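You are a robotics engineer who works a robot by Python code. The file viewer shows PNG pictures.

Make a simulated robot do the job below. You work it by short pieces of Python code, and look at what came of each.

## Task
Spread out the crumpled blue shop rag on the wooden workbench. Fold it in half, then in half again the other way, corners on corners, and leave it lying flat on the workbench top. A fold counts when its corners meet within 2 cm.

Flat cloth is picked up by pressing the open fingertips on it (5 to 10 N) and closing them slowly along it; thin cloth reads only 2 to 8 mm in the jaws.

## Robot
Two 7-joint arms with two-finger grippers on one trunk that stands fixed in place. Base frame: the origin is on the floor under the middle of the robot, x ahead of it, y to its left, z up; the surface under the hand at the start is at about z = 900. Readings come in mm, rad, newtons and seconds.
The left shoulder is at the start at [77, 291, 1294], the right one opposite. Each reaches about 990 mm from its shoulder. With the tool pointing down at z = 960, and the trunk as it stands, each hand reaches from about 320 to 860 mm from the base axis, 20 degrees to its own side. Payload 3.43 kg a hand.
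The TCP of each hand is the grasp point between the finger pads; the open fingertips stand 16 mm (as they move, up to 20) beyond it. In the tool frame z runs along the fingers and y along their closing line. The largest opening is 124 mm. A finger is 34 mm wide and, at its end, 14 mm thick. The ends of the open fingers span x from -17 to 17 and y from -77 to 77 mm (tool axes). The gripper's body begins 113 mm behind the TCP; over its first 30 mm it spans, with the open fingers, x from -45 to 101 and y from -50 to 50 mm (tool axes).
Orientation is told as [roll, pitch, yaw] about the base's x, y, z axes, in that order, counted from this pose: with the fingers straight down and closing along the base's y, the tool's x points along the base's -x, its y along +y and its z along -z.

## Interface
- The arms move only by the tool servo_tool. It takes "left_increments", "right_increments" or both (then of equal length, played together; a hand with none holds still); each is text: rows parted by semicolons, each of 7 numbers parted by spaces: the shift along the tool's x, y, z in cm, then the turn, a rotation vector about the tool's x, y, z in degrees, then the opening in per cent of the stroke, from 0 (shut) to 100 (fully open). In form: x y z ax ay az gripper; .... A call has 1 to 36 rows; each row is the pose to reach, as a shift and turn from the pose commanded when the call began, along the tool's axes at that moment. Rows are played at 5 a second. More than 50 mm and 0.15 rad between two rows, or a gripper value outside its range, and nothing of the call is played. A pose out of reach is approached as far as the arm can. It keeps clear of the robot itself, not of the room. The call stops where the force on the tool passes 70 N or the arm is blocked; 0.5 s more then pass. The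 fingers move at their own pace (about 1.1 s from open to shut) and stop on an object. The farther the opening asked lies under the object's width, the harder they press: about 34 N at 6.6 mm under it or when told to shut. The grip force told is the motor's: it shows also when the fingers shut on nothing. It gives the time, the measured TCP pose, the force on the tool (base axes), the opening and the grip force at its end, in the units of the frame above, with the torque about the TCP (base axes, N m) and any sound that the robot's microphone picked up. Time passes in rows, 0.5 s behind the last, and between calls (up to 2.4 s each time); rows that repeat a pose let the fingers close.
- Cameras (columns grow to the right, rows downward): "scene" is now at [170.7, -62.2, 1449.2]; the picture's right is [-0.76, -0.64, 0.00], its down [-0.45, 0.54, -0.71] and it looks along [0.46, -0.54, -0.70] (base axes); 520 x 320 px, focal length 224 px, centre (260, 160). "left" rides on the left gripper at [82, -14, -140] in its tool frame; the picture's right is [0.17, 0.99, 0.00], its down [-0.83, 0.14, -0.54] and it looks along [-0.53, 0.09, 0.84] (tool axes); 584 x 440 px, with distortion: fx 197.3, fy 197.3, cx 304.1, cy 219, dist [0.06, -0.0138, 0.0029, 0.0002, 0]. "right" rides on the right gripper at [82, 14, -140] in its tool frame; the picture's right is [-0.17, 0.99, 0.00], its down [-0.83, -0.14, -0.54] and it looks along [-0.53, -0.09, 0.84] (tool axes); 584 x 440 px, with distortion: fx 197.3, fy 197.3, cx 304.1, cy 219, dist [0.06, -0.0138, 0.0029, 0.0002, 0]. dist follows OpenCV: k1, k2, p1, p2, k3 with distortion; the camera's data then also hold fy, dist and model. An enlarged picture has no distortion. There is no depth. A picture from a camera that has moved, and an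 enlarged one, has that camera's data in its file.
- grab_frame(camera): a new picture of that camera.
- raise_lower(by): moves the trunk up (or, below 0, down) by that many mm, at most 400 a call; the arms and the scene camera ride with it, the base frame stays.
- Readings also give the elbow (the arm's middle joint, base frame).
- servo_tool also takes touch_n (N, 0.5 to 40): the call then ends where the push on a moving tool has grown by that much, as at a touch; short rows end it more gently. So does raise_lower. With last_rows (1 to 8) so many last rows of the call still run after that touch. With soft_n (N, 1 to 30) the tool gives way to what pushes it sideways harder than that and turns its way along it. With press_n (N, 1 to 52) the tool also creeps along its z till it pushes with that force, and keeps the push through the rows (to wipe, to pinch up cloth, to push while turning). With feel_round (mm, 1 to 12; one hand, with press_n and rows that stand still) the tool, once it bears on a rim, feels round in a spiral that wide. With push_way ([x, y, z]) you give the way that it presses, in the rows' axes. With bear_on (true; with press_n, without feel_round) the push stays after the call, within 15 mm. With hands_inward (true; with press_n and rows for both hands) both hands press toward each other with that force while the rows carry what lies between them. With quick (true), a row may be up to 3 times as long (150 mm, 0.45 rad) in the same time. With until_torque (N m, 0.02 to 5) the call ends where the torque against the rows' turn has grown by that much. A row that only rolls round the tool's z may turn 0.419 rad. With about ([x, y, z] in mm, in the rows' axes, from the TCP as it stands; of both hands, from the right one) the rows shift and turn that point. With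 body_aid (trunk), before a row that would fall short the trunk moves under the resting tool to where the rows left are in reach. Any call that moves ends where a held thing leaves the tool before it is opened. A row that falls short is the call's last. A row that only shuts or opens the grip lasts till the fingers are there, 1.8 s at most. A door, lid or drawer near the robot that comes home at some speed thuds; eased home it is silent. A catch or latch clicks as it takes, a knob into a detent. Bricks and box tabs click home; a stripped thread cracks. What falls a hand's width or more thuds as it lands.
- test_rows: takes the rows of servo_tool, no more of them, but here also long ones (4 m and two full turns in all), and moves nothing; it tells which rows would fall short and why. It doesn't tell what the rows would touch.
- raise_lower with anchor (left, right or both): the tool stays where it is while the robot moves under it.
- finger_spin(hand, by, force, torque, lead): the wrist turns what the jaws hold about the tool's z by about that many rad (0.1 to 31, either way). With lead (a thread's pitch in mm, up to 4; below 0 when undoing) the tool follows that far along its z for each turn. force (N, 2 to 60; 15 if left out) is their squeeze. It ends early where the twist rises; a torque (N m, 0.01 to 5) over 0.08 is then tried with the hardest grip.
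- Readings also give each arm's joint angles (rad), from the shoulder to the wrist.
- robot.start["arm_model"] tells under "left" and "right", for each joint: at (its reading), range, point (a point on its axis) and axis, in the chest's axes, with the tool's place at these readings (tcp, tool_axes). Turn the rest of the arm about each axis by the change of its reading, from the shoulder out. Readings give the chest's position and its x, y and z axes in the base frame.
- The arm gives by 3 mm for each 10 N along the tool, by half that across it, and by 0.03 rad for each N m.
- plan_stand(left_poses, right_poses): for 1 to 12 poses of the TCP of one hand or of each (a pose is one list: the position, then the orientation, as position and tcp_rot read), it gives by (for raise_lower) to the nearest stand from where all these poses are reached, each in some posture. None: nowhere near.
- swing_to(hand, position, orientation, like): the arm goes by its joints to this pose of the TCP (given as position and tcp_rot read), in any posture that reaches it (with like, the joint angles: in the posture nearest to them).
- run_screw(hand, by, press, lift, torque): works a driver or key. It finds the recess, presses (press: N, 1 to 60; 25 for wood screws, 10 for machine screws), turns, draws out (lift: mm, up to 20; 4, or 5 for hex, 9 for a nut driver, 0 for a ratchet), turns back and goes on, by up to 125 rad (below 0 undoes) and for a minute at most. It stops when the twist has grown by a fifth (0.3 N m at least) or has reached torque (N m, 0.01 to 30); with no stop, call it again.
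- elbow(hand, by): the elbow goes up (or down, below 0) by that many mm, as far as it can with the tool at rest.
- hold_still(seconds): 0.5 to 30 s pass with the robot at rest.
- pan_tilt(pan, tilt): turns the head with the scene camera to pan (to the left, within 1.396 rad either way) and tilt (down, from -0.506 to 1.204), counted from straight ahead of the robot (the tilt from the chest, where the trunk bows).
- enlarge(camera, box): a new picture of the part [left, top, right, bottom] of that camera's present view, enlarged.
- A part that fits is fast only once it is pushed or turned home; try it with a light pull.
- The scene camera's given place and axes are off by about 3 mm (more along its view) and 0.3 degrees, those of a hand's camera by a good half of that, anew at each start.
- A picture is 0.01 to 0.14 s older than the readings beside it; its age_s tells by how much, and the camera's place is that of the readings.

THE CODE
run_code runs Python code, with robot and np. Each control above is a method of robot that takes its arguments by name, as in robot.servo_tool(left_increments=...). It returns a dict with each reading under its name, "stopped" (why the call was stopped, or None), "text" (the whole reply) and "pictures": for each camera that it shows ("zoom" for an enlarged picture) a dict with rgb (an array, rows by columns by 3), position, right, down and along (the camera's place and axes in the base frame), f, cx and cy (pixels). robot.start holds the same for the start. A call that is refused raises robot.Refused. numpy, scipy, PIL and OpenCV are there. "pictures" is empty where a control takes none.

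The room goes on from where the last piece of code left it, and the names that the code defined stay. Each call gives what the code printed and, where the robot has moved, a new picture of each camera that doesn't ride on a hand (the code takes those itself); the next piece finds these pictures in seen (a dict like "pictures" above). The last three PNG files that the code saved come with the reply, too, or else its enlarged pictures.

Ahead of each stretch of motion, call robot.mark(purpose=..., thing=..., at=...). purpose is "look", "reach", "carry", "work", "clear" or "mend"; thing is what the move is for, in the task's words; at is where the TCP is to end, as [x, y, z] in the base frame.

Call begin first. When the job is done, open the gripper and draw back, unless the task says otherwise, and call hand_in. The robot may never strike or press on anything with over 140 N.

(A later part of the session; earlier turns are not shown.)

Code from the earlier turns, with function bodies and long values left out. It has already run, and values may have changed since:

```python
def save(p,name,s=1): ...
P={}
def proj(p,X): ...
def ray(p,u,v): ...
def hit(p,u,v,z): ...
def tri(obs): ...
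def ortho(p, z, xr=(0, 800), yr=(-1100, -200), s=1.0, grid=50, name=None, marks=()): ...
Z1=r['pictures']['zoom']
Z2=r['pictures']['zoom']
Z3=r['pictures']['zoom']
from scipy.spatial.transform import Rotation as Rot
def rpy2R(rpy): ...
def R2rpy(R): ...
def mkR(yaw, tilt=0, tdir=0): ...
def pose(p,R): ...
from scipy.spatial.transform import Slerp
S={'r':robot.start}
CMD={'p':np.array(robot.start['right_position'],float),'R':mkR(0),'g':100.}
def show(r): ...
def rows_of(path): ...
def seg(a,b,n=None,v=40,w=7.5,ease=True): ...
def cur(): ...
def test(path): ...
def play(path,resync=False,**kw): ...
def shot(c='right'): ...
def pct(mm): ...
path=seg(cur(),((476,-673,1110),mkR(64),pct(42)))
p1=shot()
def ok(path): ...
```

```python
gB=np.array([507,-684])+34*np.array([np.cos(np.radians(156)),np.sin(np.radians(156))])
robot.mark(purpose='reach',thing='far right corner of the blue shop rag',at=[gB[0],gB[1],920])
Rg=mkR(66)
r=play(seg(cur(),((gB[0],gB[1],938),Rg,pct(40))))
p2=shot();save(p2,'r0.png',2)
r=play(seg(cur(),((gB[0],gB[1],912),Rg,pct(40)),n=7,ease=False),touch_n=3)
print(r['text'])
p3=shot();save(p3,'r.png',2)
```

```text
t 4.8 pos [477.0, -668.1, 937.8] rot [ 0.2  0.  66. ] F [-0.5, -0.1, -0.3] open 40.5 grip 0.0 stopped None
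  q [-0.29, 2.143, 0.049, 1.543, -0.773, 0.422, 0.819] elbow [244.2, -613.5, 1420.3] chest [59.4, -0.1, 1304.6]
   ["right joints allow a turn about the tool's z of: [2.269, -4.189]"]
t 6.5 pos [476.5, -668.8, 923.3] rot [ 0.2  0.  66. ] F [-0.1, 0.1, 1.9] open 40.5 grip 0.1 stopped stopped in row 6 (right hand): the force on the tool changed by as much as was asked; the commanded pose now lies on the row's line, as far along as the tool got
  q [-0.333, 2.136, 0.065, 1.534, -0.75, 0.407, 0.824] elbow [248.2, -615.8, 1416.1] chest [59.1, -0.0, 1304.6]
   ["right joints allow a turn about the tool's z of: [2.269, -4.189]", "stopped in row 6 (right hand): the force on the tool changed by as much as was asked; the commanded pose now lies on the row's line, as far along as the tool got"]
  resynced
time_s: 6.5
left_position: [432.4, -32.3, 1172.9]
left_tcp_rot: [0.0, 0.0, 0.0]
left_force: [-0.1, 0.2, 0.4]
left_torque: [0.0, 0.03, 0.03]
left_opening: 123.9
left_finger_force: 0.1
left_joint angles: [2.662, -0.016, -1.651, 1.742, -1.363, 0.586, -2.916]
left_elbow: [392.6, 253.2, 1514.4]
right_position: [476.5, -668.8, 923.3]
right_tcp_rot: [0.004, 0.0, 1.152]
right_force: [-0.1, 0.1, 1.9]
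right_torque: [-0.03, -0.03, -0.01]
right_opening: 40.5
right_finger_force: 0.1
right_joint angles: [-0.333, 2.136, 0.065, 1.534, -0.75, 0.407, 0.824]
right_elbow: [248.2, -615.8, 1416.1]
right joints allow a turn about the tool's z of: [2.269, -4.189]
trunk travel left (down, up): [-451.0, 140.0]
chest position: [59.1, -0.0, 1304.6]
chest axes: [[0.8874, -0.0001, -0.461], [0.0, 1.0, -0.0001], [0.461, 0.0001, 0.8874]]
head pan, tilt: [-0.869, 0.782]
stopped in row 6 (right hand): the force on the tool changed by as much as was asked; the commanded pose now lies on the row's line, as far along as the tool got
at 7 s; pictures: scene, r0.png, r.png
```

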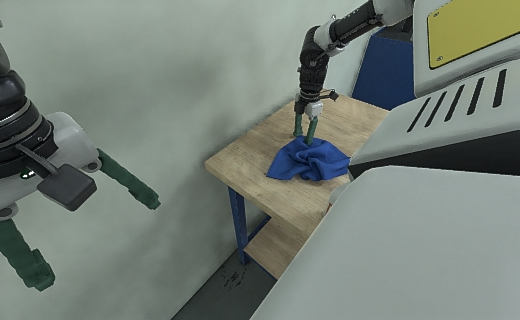

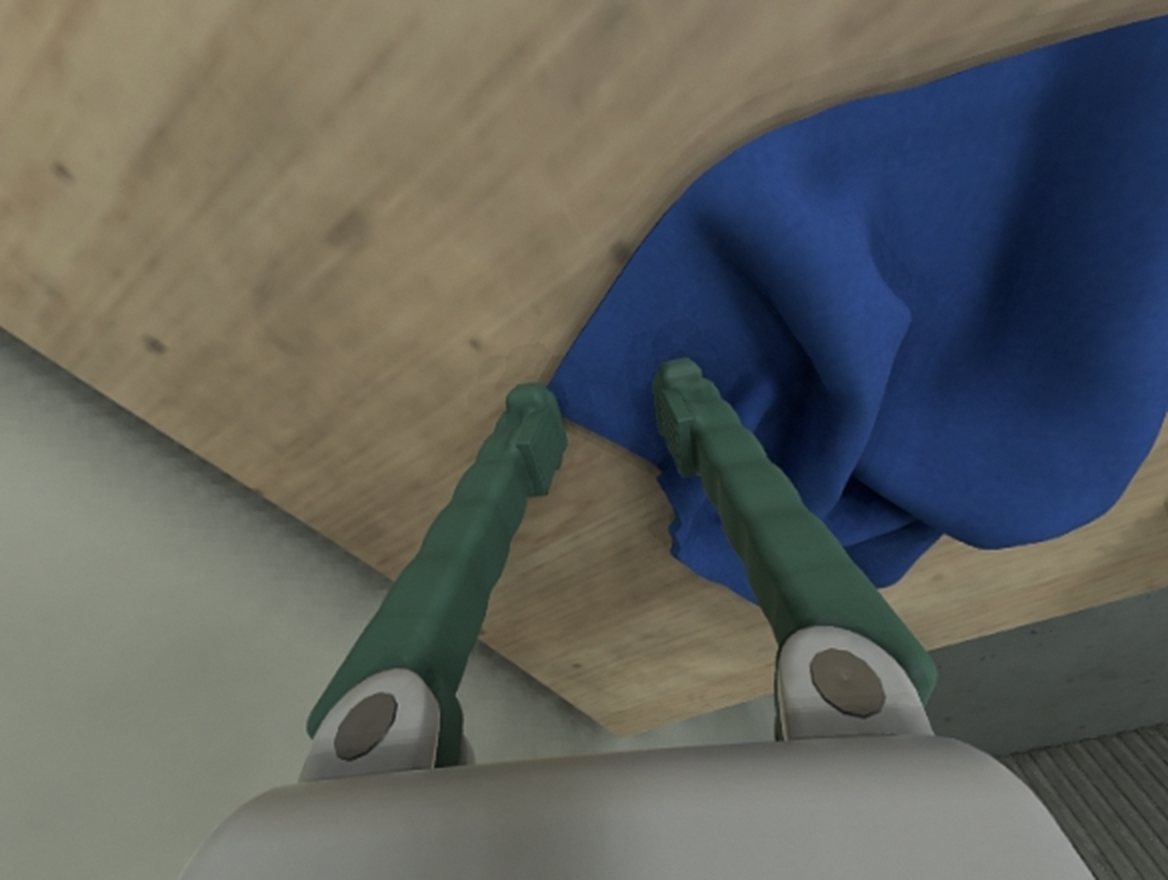

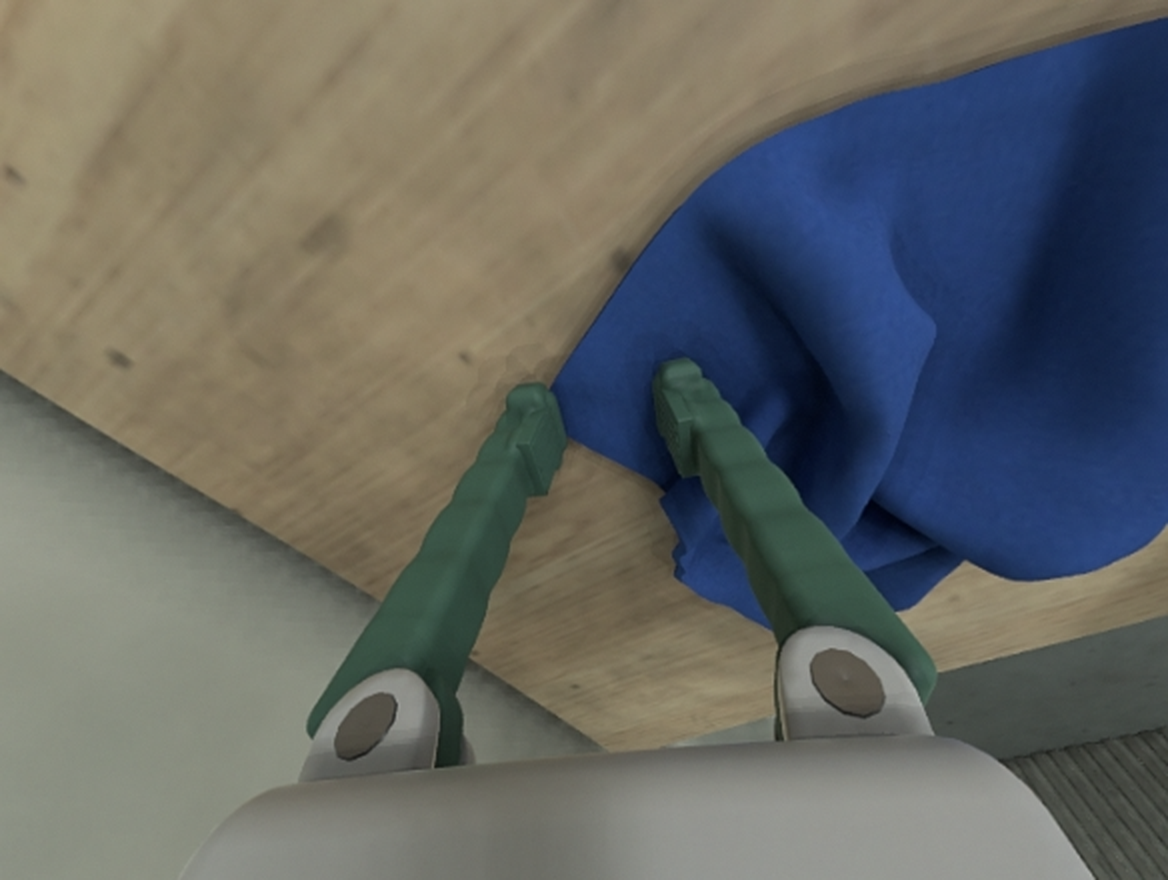

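```python
def pinch(n=8,f=7):
    p,R,g=cur()
    path=[(p,R,g)]*2+[(p,R,g*(1-(i+1)/n)) for i in range(n)]+[(p,R,0)]*2
    return play(path,press_n=f,resync=True)
r=pinch()
p4=shot();save(p4,'r.png',2)
z=robot.enlarge(camera='right',box=[230,140,380,250])['pictures']['zoom'];save(z,'z.png',2)
```

```text
t 24.6 pos [476.8, -668.3, 919.5] rot [-0.1  0.3 66.1] F [-0.2, 0.8, 8.5] open 4.4 grip 11.6 stopped None
  q [-0.346, 2.136, 0.068, 1.538, -0.742, 0.394, 0.827] elbow [251.2, -614.0, 1414.8] chest [58.7, 1.5, 1304.5]
   ["right joints allow a turn about the tool's z of: [2.269, -4.189]"]
  resynced
at 25 s; pictures: scene, r.png, z.png
```

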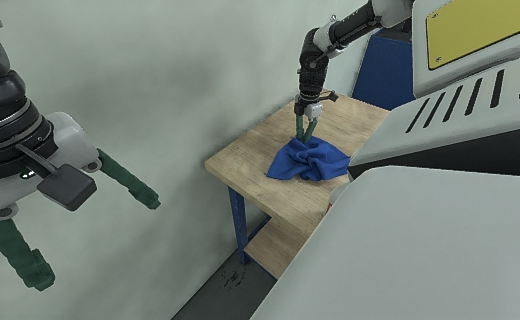

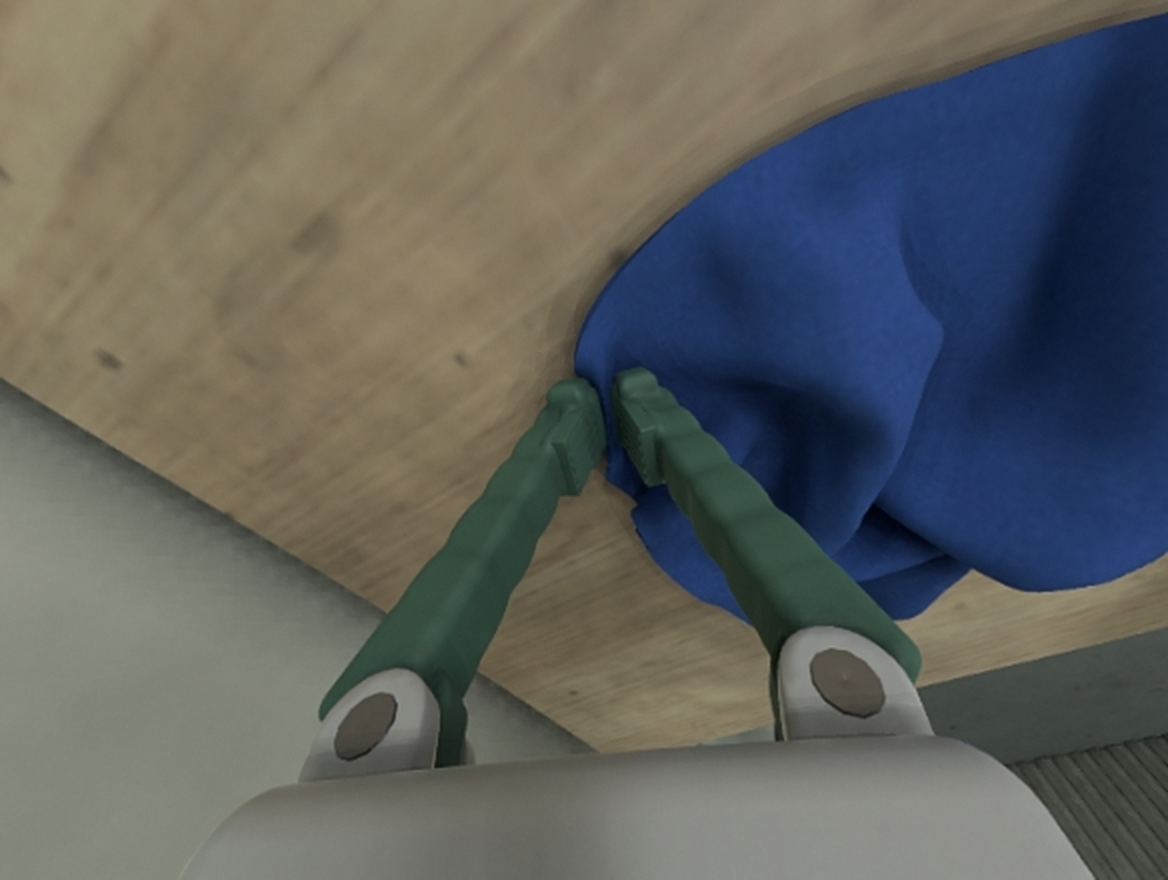

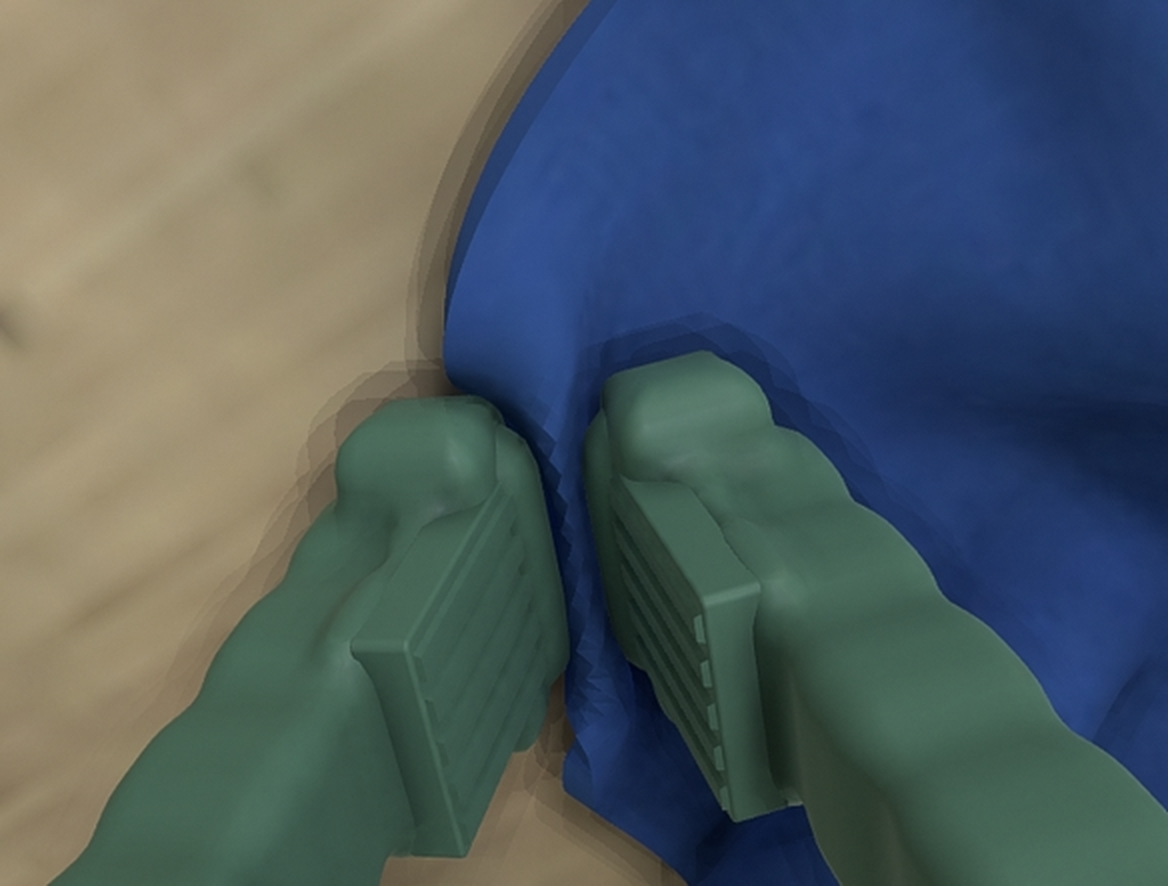

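```python
def chain(wps,v=30,w=6):
    # smooth path through waypoints (first is the current pose)
    from scipy.interpolate import PchipInterpolator
    W=[cur()]+[(np.array(p,float),R,g) for p,R,g in wps]
    L=[0]
    for a,b in zip(W[:-1],W[1:]):
        L.append(L[-1]+max(np.linalg.norm(b[0]-a[0])/v,np.degrees(np.linalg.norm(Rot.from_matrix(a[1].T@b[1]).as_rotvec()))/w,1e-3))
    n=max(1,int(np.ceil(L[-1]*1.15)))
    f=PchipInterpolator(L,np.array([x[0] for x in W]));sl=Slerp(L,Rot.from_matrix([x[1] for x in W]))
    out=[]
    for i in range(1,n+1):
        t=i/n;t=0.7*t+0.3*(3*t*t-2*t**3);s=min(t*L[-1],L[-1])
        out.append((f(s),sl(s).as_matrix(),float(np.interp(s,L,[x[2] for x in W]))))
    return out
def sceneview(name='s.png',box=[240,95,400,205]):
    z=robot.enlarge(camera='scene',box=box)['pictures']['zoom'];save(z,name,2);return z
path=chain([((485,-682,955),mkR(63),0),((543,-795,965),mkR(48,10,-48),0)],v=18)
print(len(path));test(path)
robot.mark(purpose='work',thing='spread the blue shop rag: pull its far right corner out',at=[543,-795,965])
r=play(path)
p5=shot();save(p5,'r.png',2);z5=sceneview()
ortho(z5,903,name='o1.png',xr=(150,700),yr=(-950,-300),s=1.5)
```

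```text
11
TEST every row is in reach
t 27.3 pos [540.6, -795.9, 962.8] rot [-9.9  1.3 47.8] F [0.4, -0.1, -0.6] open 4.0 grip 10.8 stopped None
  q [-0.497, 2.169, 0.134, 1.101, -0.712, 0.524, 0.951] elbow [276.8, -606.1, 1393.0] chest [58.9, -0.8, 1304.4]
   ["right joints allow a turn about the tool's z of: [2.443, -4.887]"]
at 27 s; pictures: scene, r.png, s.png, o1.png
```

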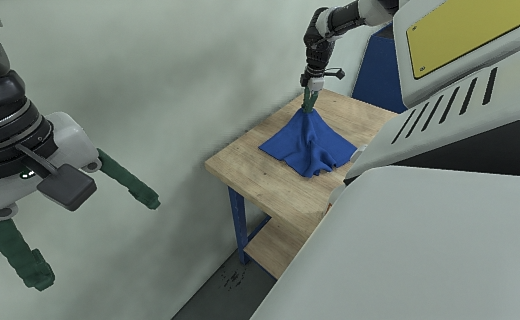

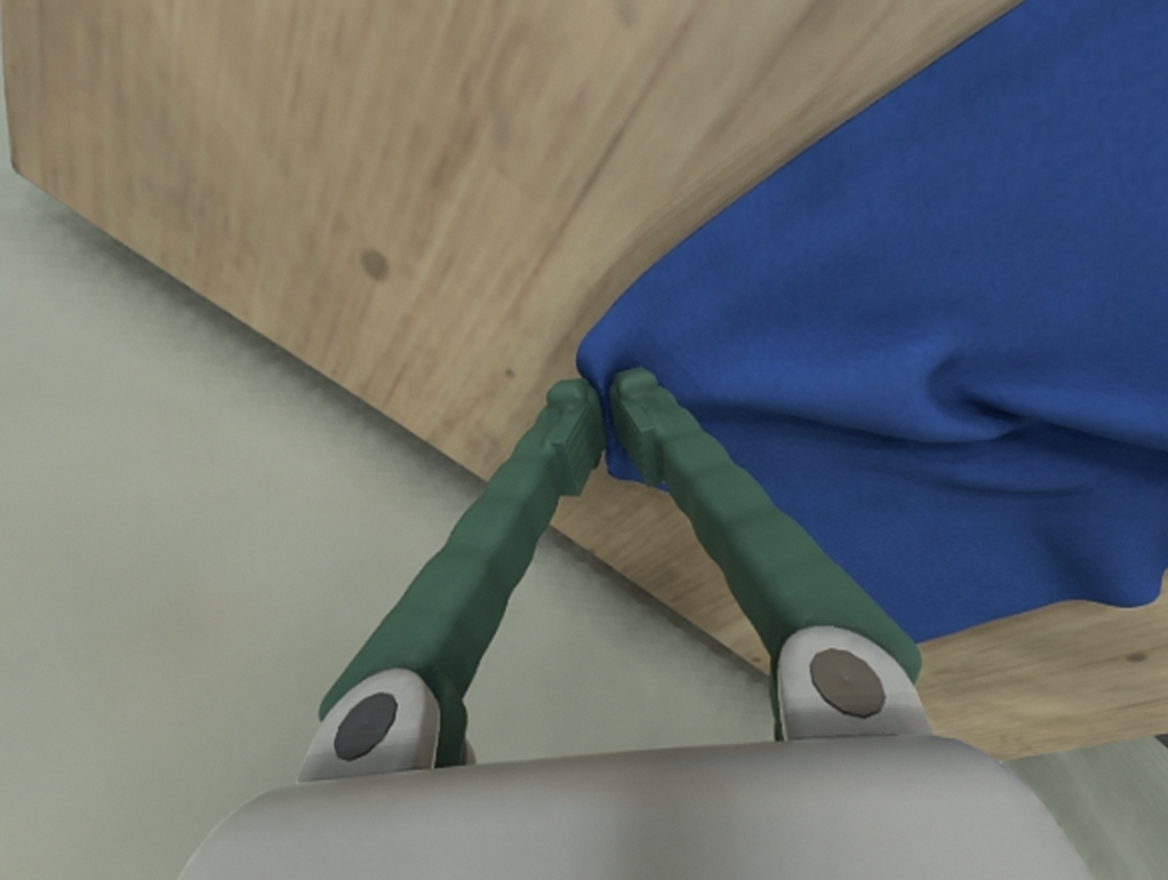

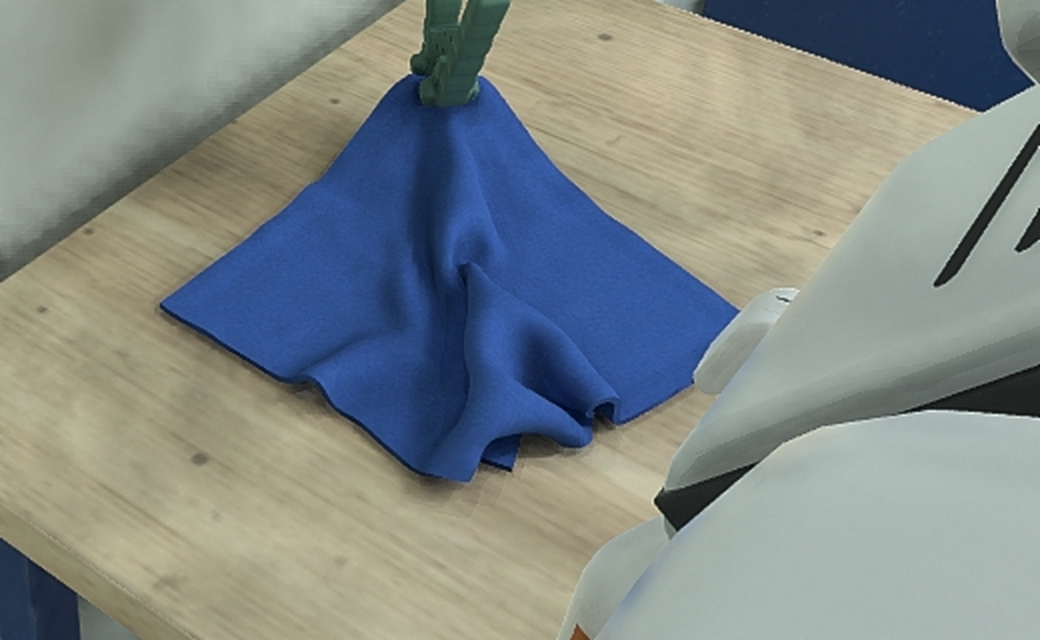

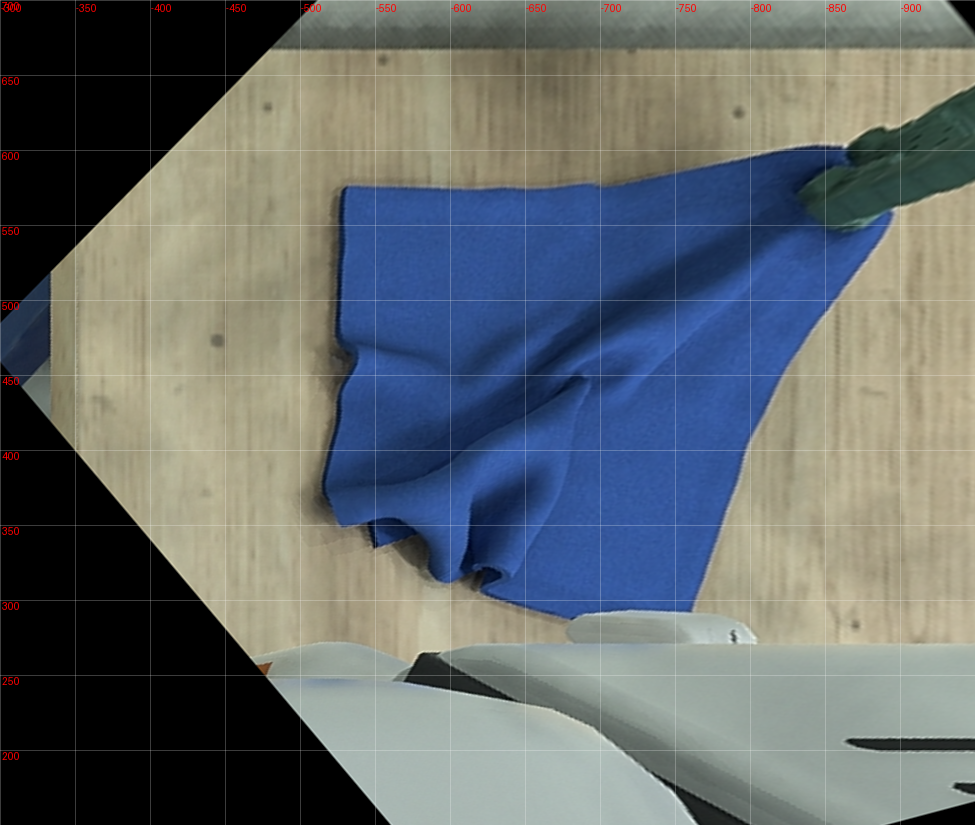

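```python
z6=sceneview('s.png',[290,140,350,185])
```

```text
at 27 s; pictures: s.png
```

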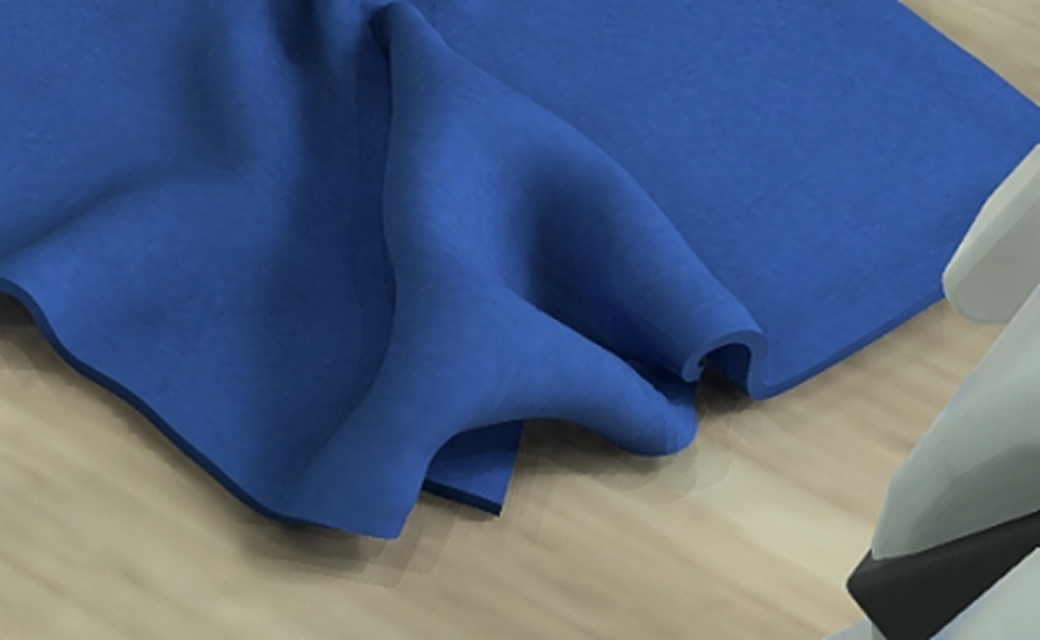

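```python
path=chain([((580,-862,955),mkR(45,28,-50),0)],v=14,w=4)
print(len(path));t=test(path)
if 'every row' in t['text']:
    robot.mark(purpose='work',thing='spread the blue shop rag: pull its far right corner out',at=[580,-862,955])
    r=play(path)
    z6=sceneview('s1.png',[285,125,345,170]);z5=sceneview(box=[235,85,395,195])
    ortho(z5,903,name='o1.png',xr=(150,700),yr=(-1000,-350),s=1.5)
```

```text
7
TEST every row is in reach
t 29.4 pos [577.9, -863.8, 953.9] rot [-28.    2.3  44.2] F [-0.9, 0.9, -0.1] open 4.0 grip 10.2 stopped None
  q [-0.562, 2.101, 0.183, 1.089, -0.538, 0.197, 1.011] elbow [263.1, -619.4, 1370.4] chest [58.8, -0.7, 1304.4]
   ["right joints allow a turn about the tool's z of: [2.443, -4.887]"]
at 29 s; pictures: scene, s1.png, s.png, o1.png
```

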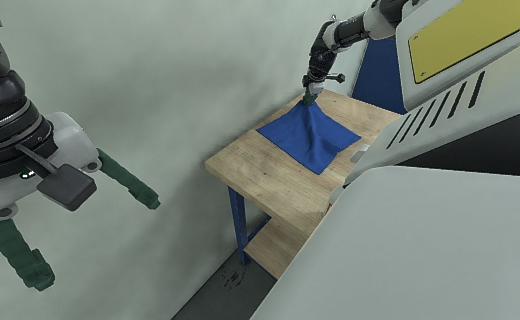

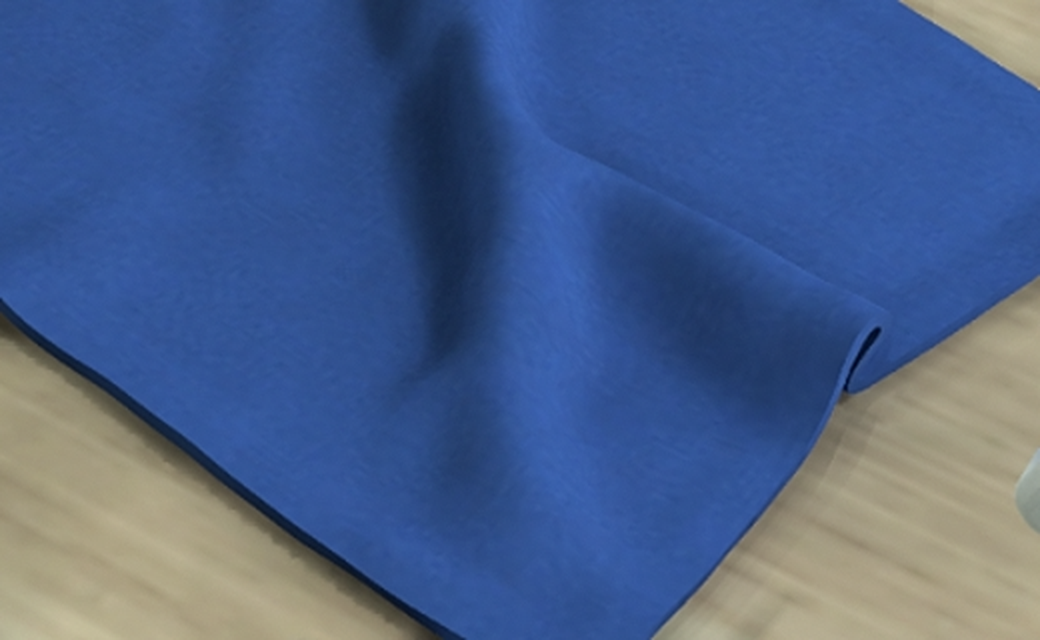

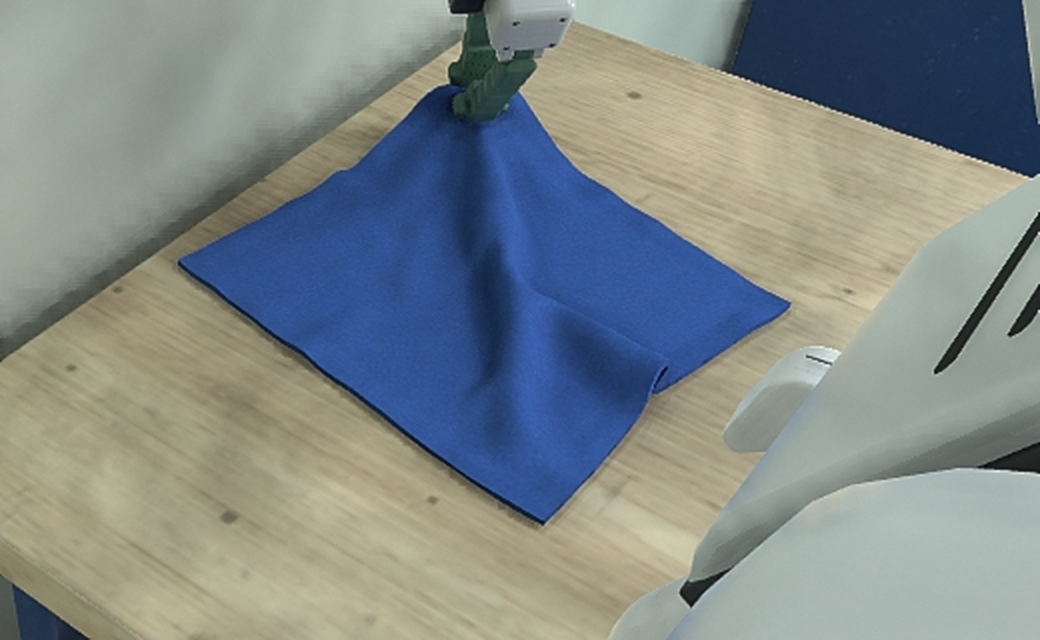

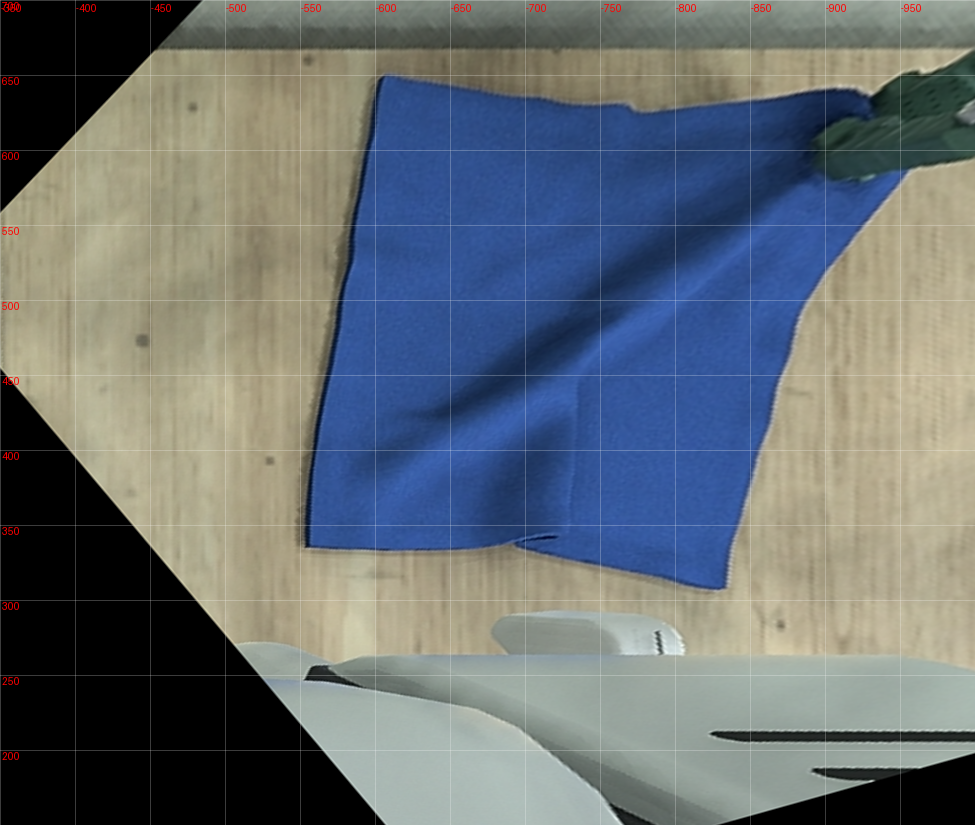

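```python
Rr=mkR(45,26,-50)
robot.mark(purpose='work',thing='lay the corner of the blue shop rag down',at=[583,-866,938])
path=chain([((583,-866,938),Rr,0)],v=10)
path+=[(path[-1][0],Rr,pct(28))]
r=play(path)
robot.mark(purpose='clear',thing='blue shop rag',at=[500,-760,1070])
path=chain([((575,-856,975),mkR(45,24,-50),pct(34)),((500,-760,1070),mkR(55),pct(40))],v=35,w=6)
test(path);r=play(path)
p6=shot();save(p6,'r.png',2);z5=sceneview(box=[235,85,395,195])
ortho(z5,903,name='o1.png',xr=(150,700),yr=(-1000,-350),s=1.5)
```

```text
t 30.7 pos [581.5, -867.1, 934.7] rot [-26.1   2.3  44.5] F [-1.2, -0.2, -0.3] open 28.0 grip 0.1 stopped None
  q [-0.67, 2.129, 0.218, 1.0, -0.506, 0.271, 1.03] elbow [281.1, -614.3, 1349.8] chest [59.0, -0.8, 1304.4]
   ["right joints allow a turn about the tool's z of: [2.443, -5.061]"]
TEST every row is in reach
t 32.9 pos [498.4, -761.5, 1069.1] rot [ 0.2 -0.1 54.8] F [-0.4, -0.7, 0.5] open 40.3 grip 0.0 stopped None
  q [-0.222, 2.258, -0.042, 1.152, -0.937, 0.799, 0.714] elbow [260.3, -590.0, 1460.1] chest [58.9, -0.7, 1304.4]
   ["right joints allow a turn about the tool's z of: [2.618, -4.538]"]
at 33 s; pictures: scene, r.png, s.png, o1.png
```

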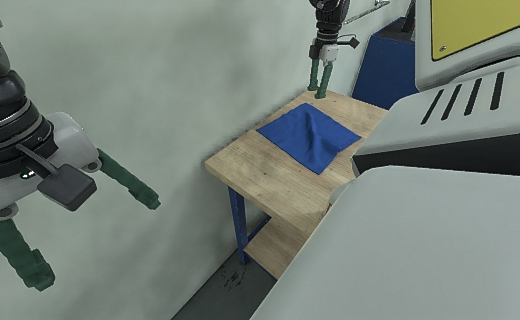

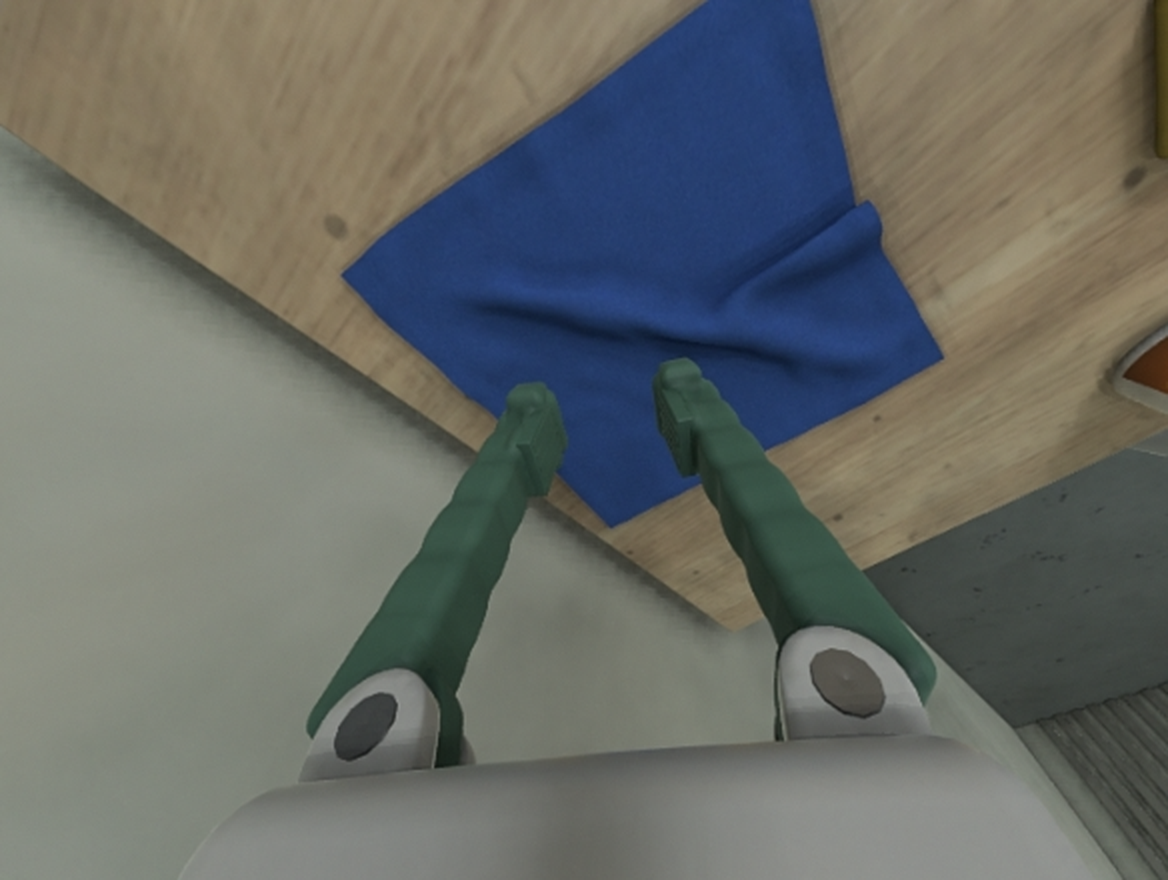

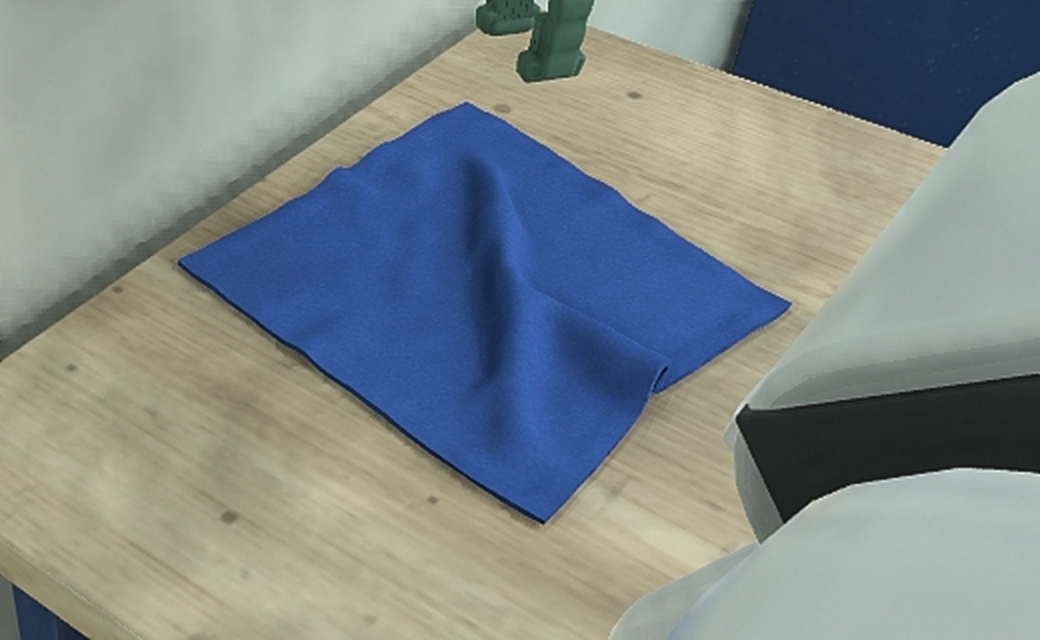

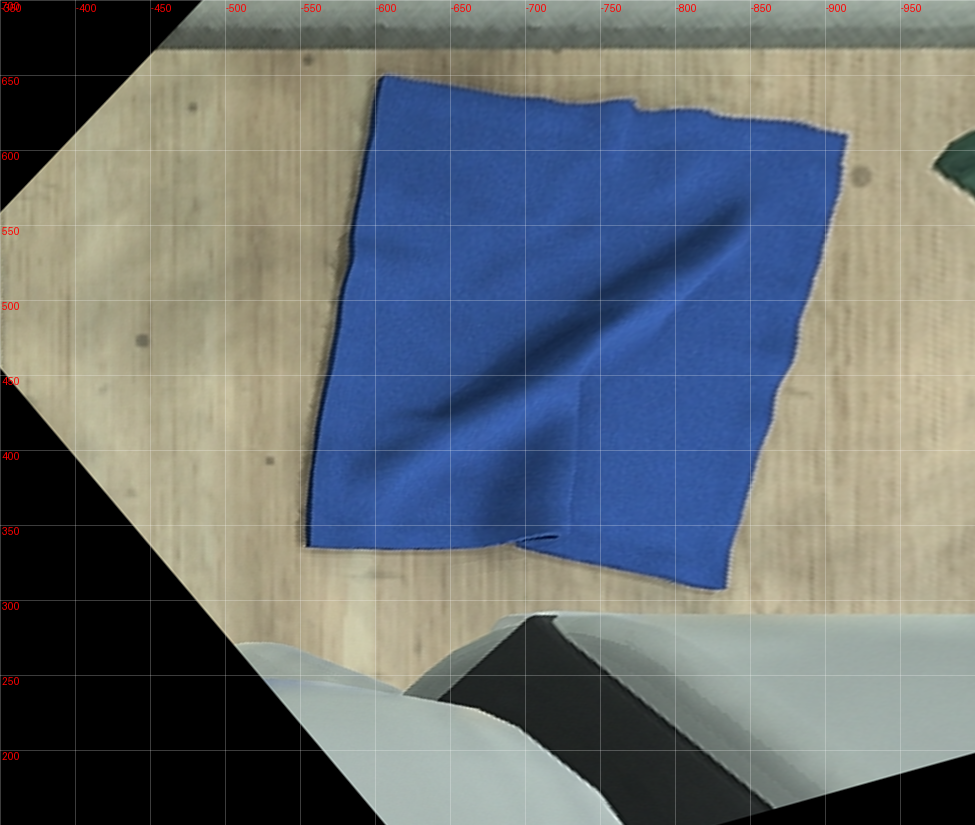

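```python
def u2(a): return np.array([np.cos(np.radians(a)),np.sin(np.radians(a))])
print('C scene',hit(z5,792/2,303/2,903))
gC=np.array([308,-833])+35*u2(31.5)
Rg=mkR(121.5)
robot.mark(purpose='reach',thing='near right corner of the blue shop rag',at=[gC[0],gC[1],921])
path=chain([((gC[0]+25,gC[1]+8,1010),mkR(108),pct(40)),((gC[0],gC[1],945),Rg,pct(40))],v=38,w=7)
print(len(path));t=test(path)
r=play(path)
p7=shot();save(p7,'r.png',2)
ortho(p7,903,name='o1.png',xr=(220,480),yr=(-950,-680),s=3,grid=20,marks=[gC,r['right_position']])
```

```text
C scene [ 306.53547831 -833.66294185  903.        ]
11
TEST every row is in reach
t 35.6 pos [335.6, -816.7, 942.2] rot [-1.000e-01 -3.000e-01  1.217e+02] F [-0.2, -0.2, -1.0] open 40.3 grip 0.0 stopped None
  q [0.037, 2.066, -0.597, 1.421, -0.522, 0.579, -0.41] elbow [171.5, -635.5, 1435.8] chest [58.8, -0.0, 1305.5]
   ["right joints allow a turn about the tool's z of: [3.84, -3.665]"]
  resynced
at 36 s; pictures: scene, r.png, o1.png
```

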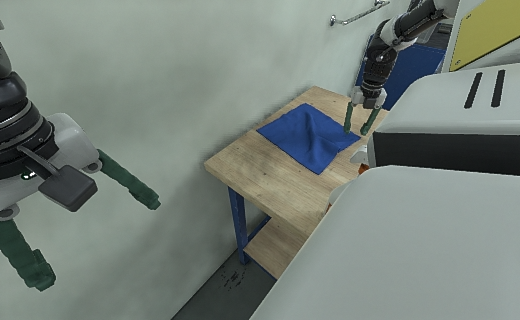

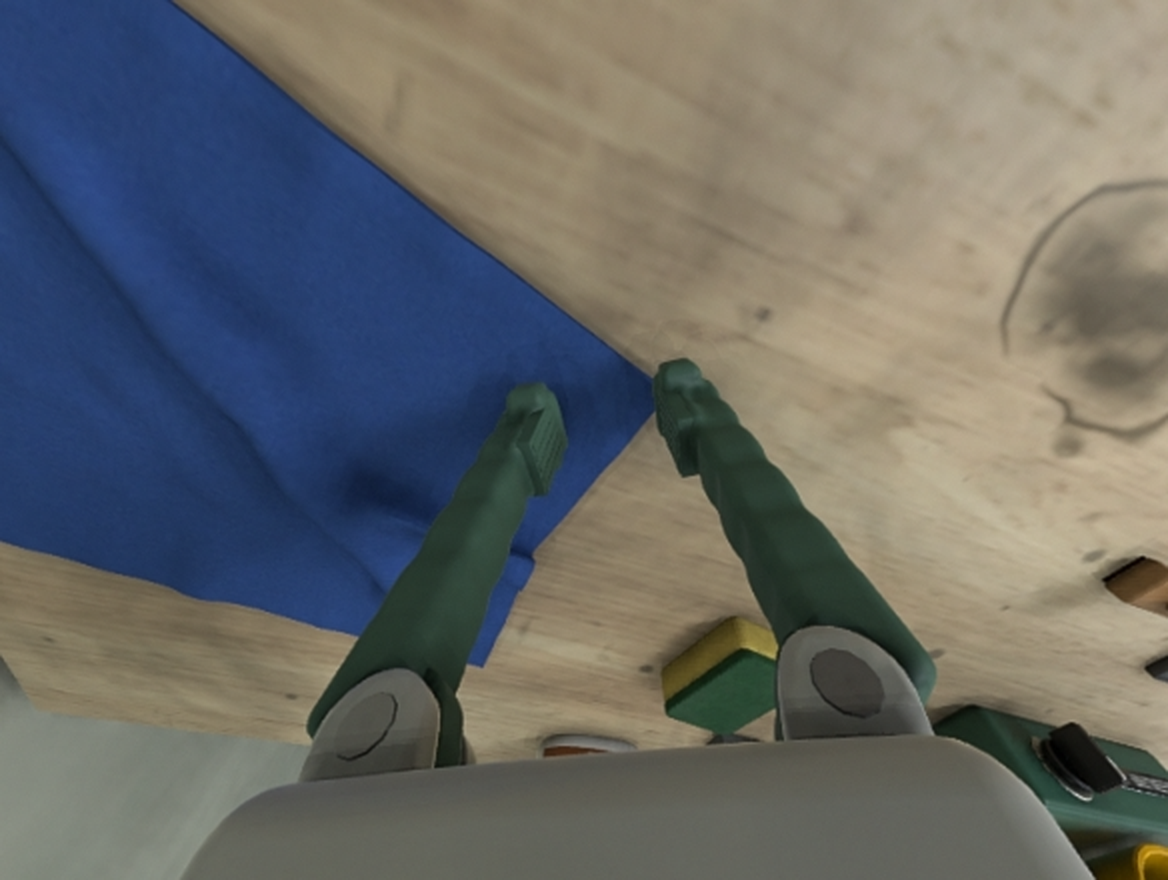

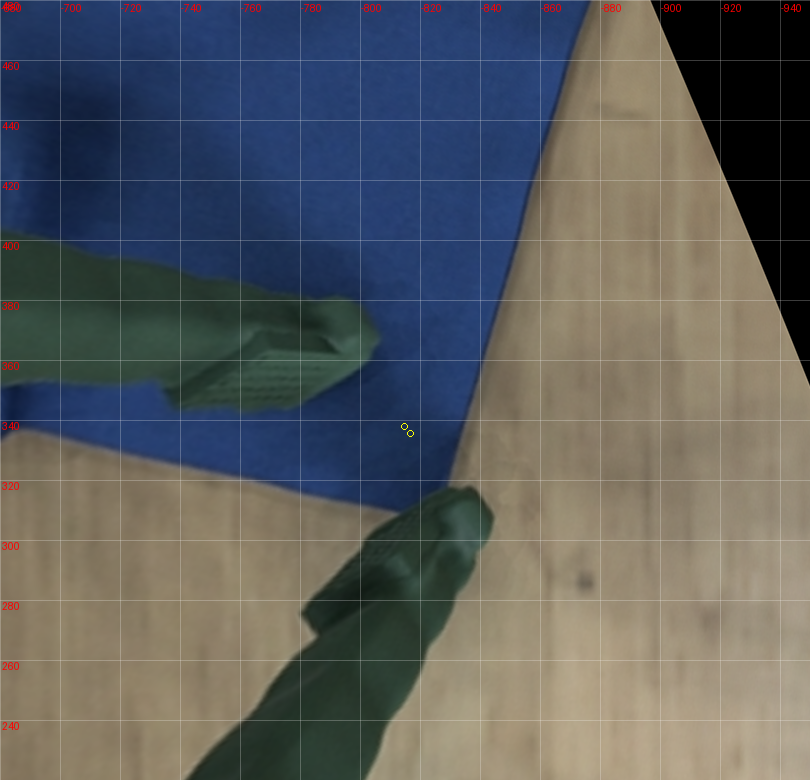

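```python
CMD['p']=np.array([gC[0],gC[1],945.])
def play(path,resync=False,**kw):
    r=robot.servo_tool(right_increments=rows_of(path),**kw);S['r']=r;show(r)
    p,R,g=path[-1]
    CMD.update(p=np.array(p,float),R=R,g=g)
    m=np.array(r['right_position'],float)
    if resync or r['stopped']:
        if np.linalg.norm(m[:2]-CMD['p'][:2])<4: CMD['p'][2]=m[2]-0.3*max(0,r['right_force'][2])
        else: CMD['p']=m
    elif np.linalg.norm(m-p)>8: CMD['p']=m;print('  FELL SHORT')
    return r
def touch(xy,R=None,zlow=914):
    p,Rc,g=cur();R=Rc if R is None else R
    path=seg(cur(),((xy[0],xy[1],930),R,g),n=3,ease=False)+seg(((xy[0],xy[1],930),R,g),((xy[0],xy[1],zlow),R,g),n=4,ease=False)
    return play(path,touch_n=3)
def pinch(n=5,f=7):
    p,R,g=cur()
    path=[(p,R,g)]*2+[(p+np.array([0,0,-0.1*(i+1)]),R,g*(1-(i+1)/n)) for i in range(n)]
    path+=[path[-1]]*2
    return play(path,press_n=f,resync=True)
gC=np.array([306,-826])+36*u2(31.5)
r=touch(gC)
r=pinch()
p8=shot();save(p8,'r.png',2)
z=robot.enlarge(camera='right',box=[230,140,380,250])['pictures']['zoom'];save(z,'z.png',2)
```

```text
t 37.4 pos [336.2, -807.6, 923.2] rot [ 1.000e-01 -1.000e-01  1.216e+02] F [0.1, -1.2, 0.7] open 39.9 grip 0.0 stopped stopped in row 6 (right hand): the force on the tool changed by as much as was asked; the commanded pose now lies on the row's line, as far along as the tool got
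  q [0.009, 2.042, -0.569, 1.438, -0.52, 0.536, -0.398] elbow [169.5, -640.9, 1425.3] chest [58.4, 0.4, 1305.5]
   ["right joints allow a turn about the tool's z of: [3.84, -3.665]", "stopped in row 6 (right hand): the force on the tool changed by as much as was asked; the commanded pose now lies on the row's line, as far along as the tool got"]
t 49.7 pos [338.1, -807.6, 919.6] rot [0.000e+00 1.000e-01 1.217e+02] F [0.4, 0.3, 5.8] open 4.0 grip 33.8 stopped None
  q [-0.007, 2.035, -0.555, 1.433, -0.518, 0.527, -0.398] elbow [170.6, -640.7, 1422.0] chest [57.4, 0.9, 1305.7]
   ["right joints allow a turn about the tool's z of: [3.84, -3.665]"]
at 52 s; pictures: scene, r.png, z.png
```

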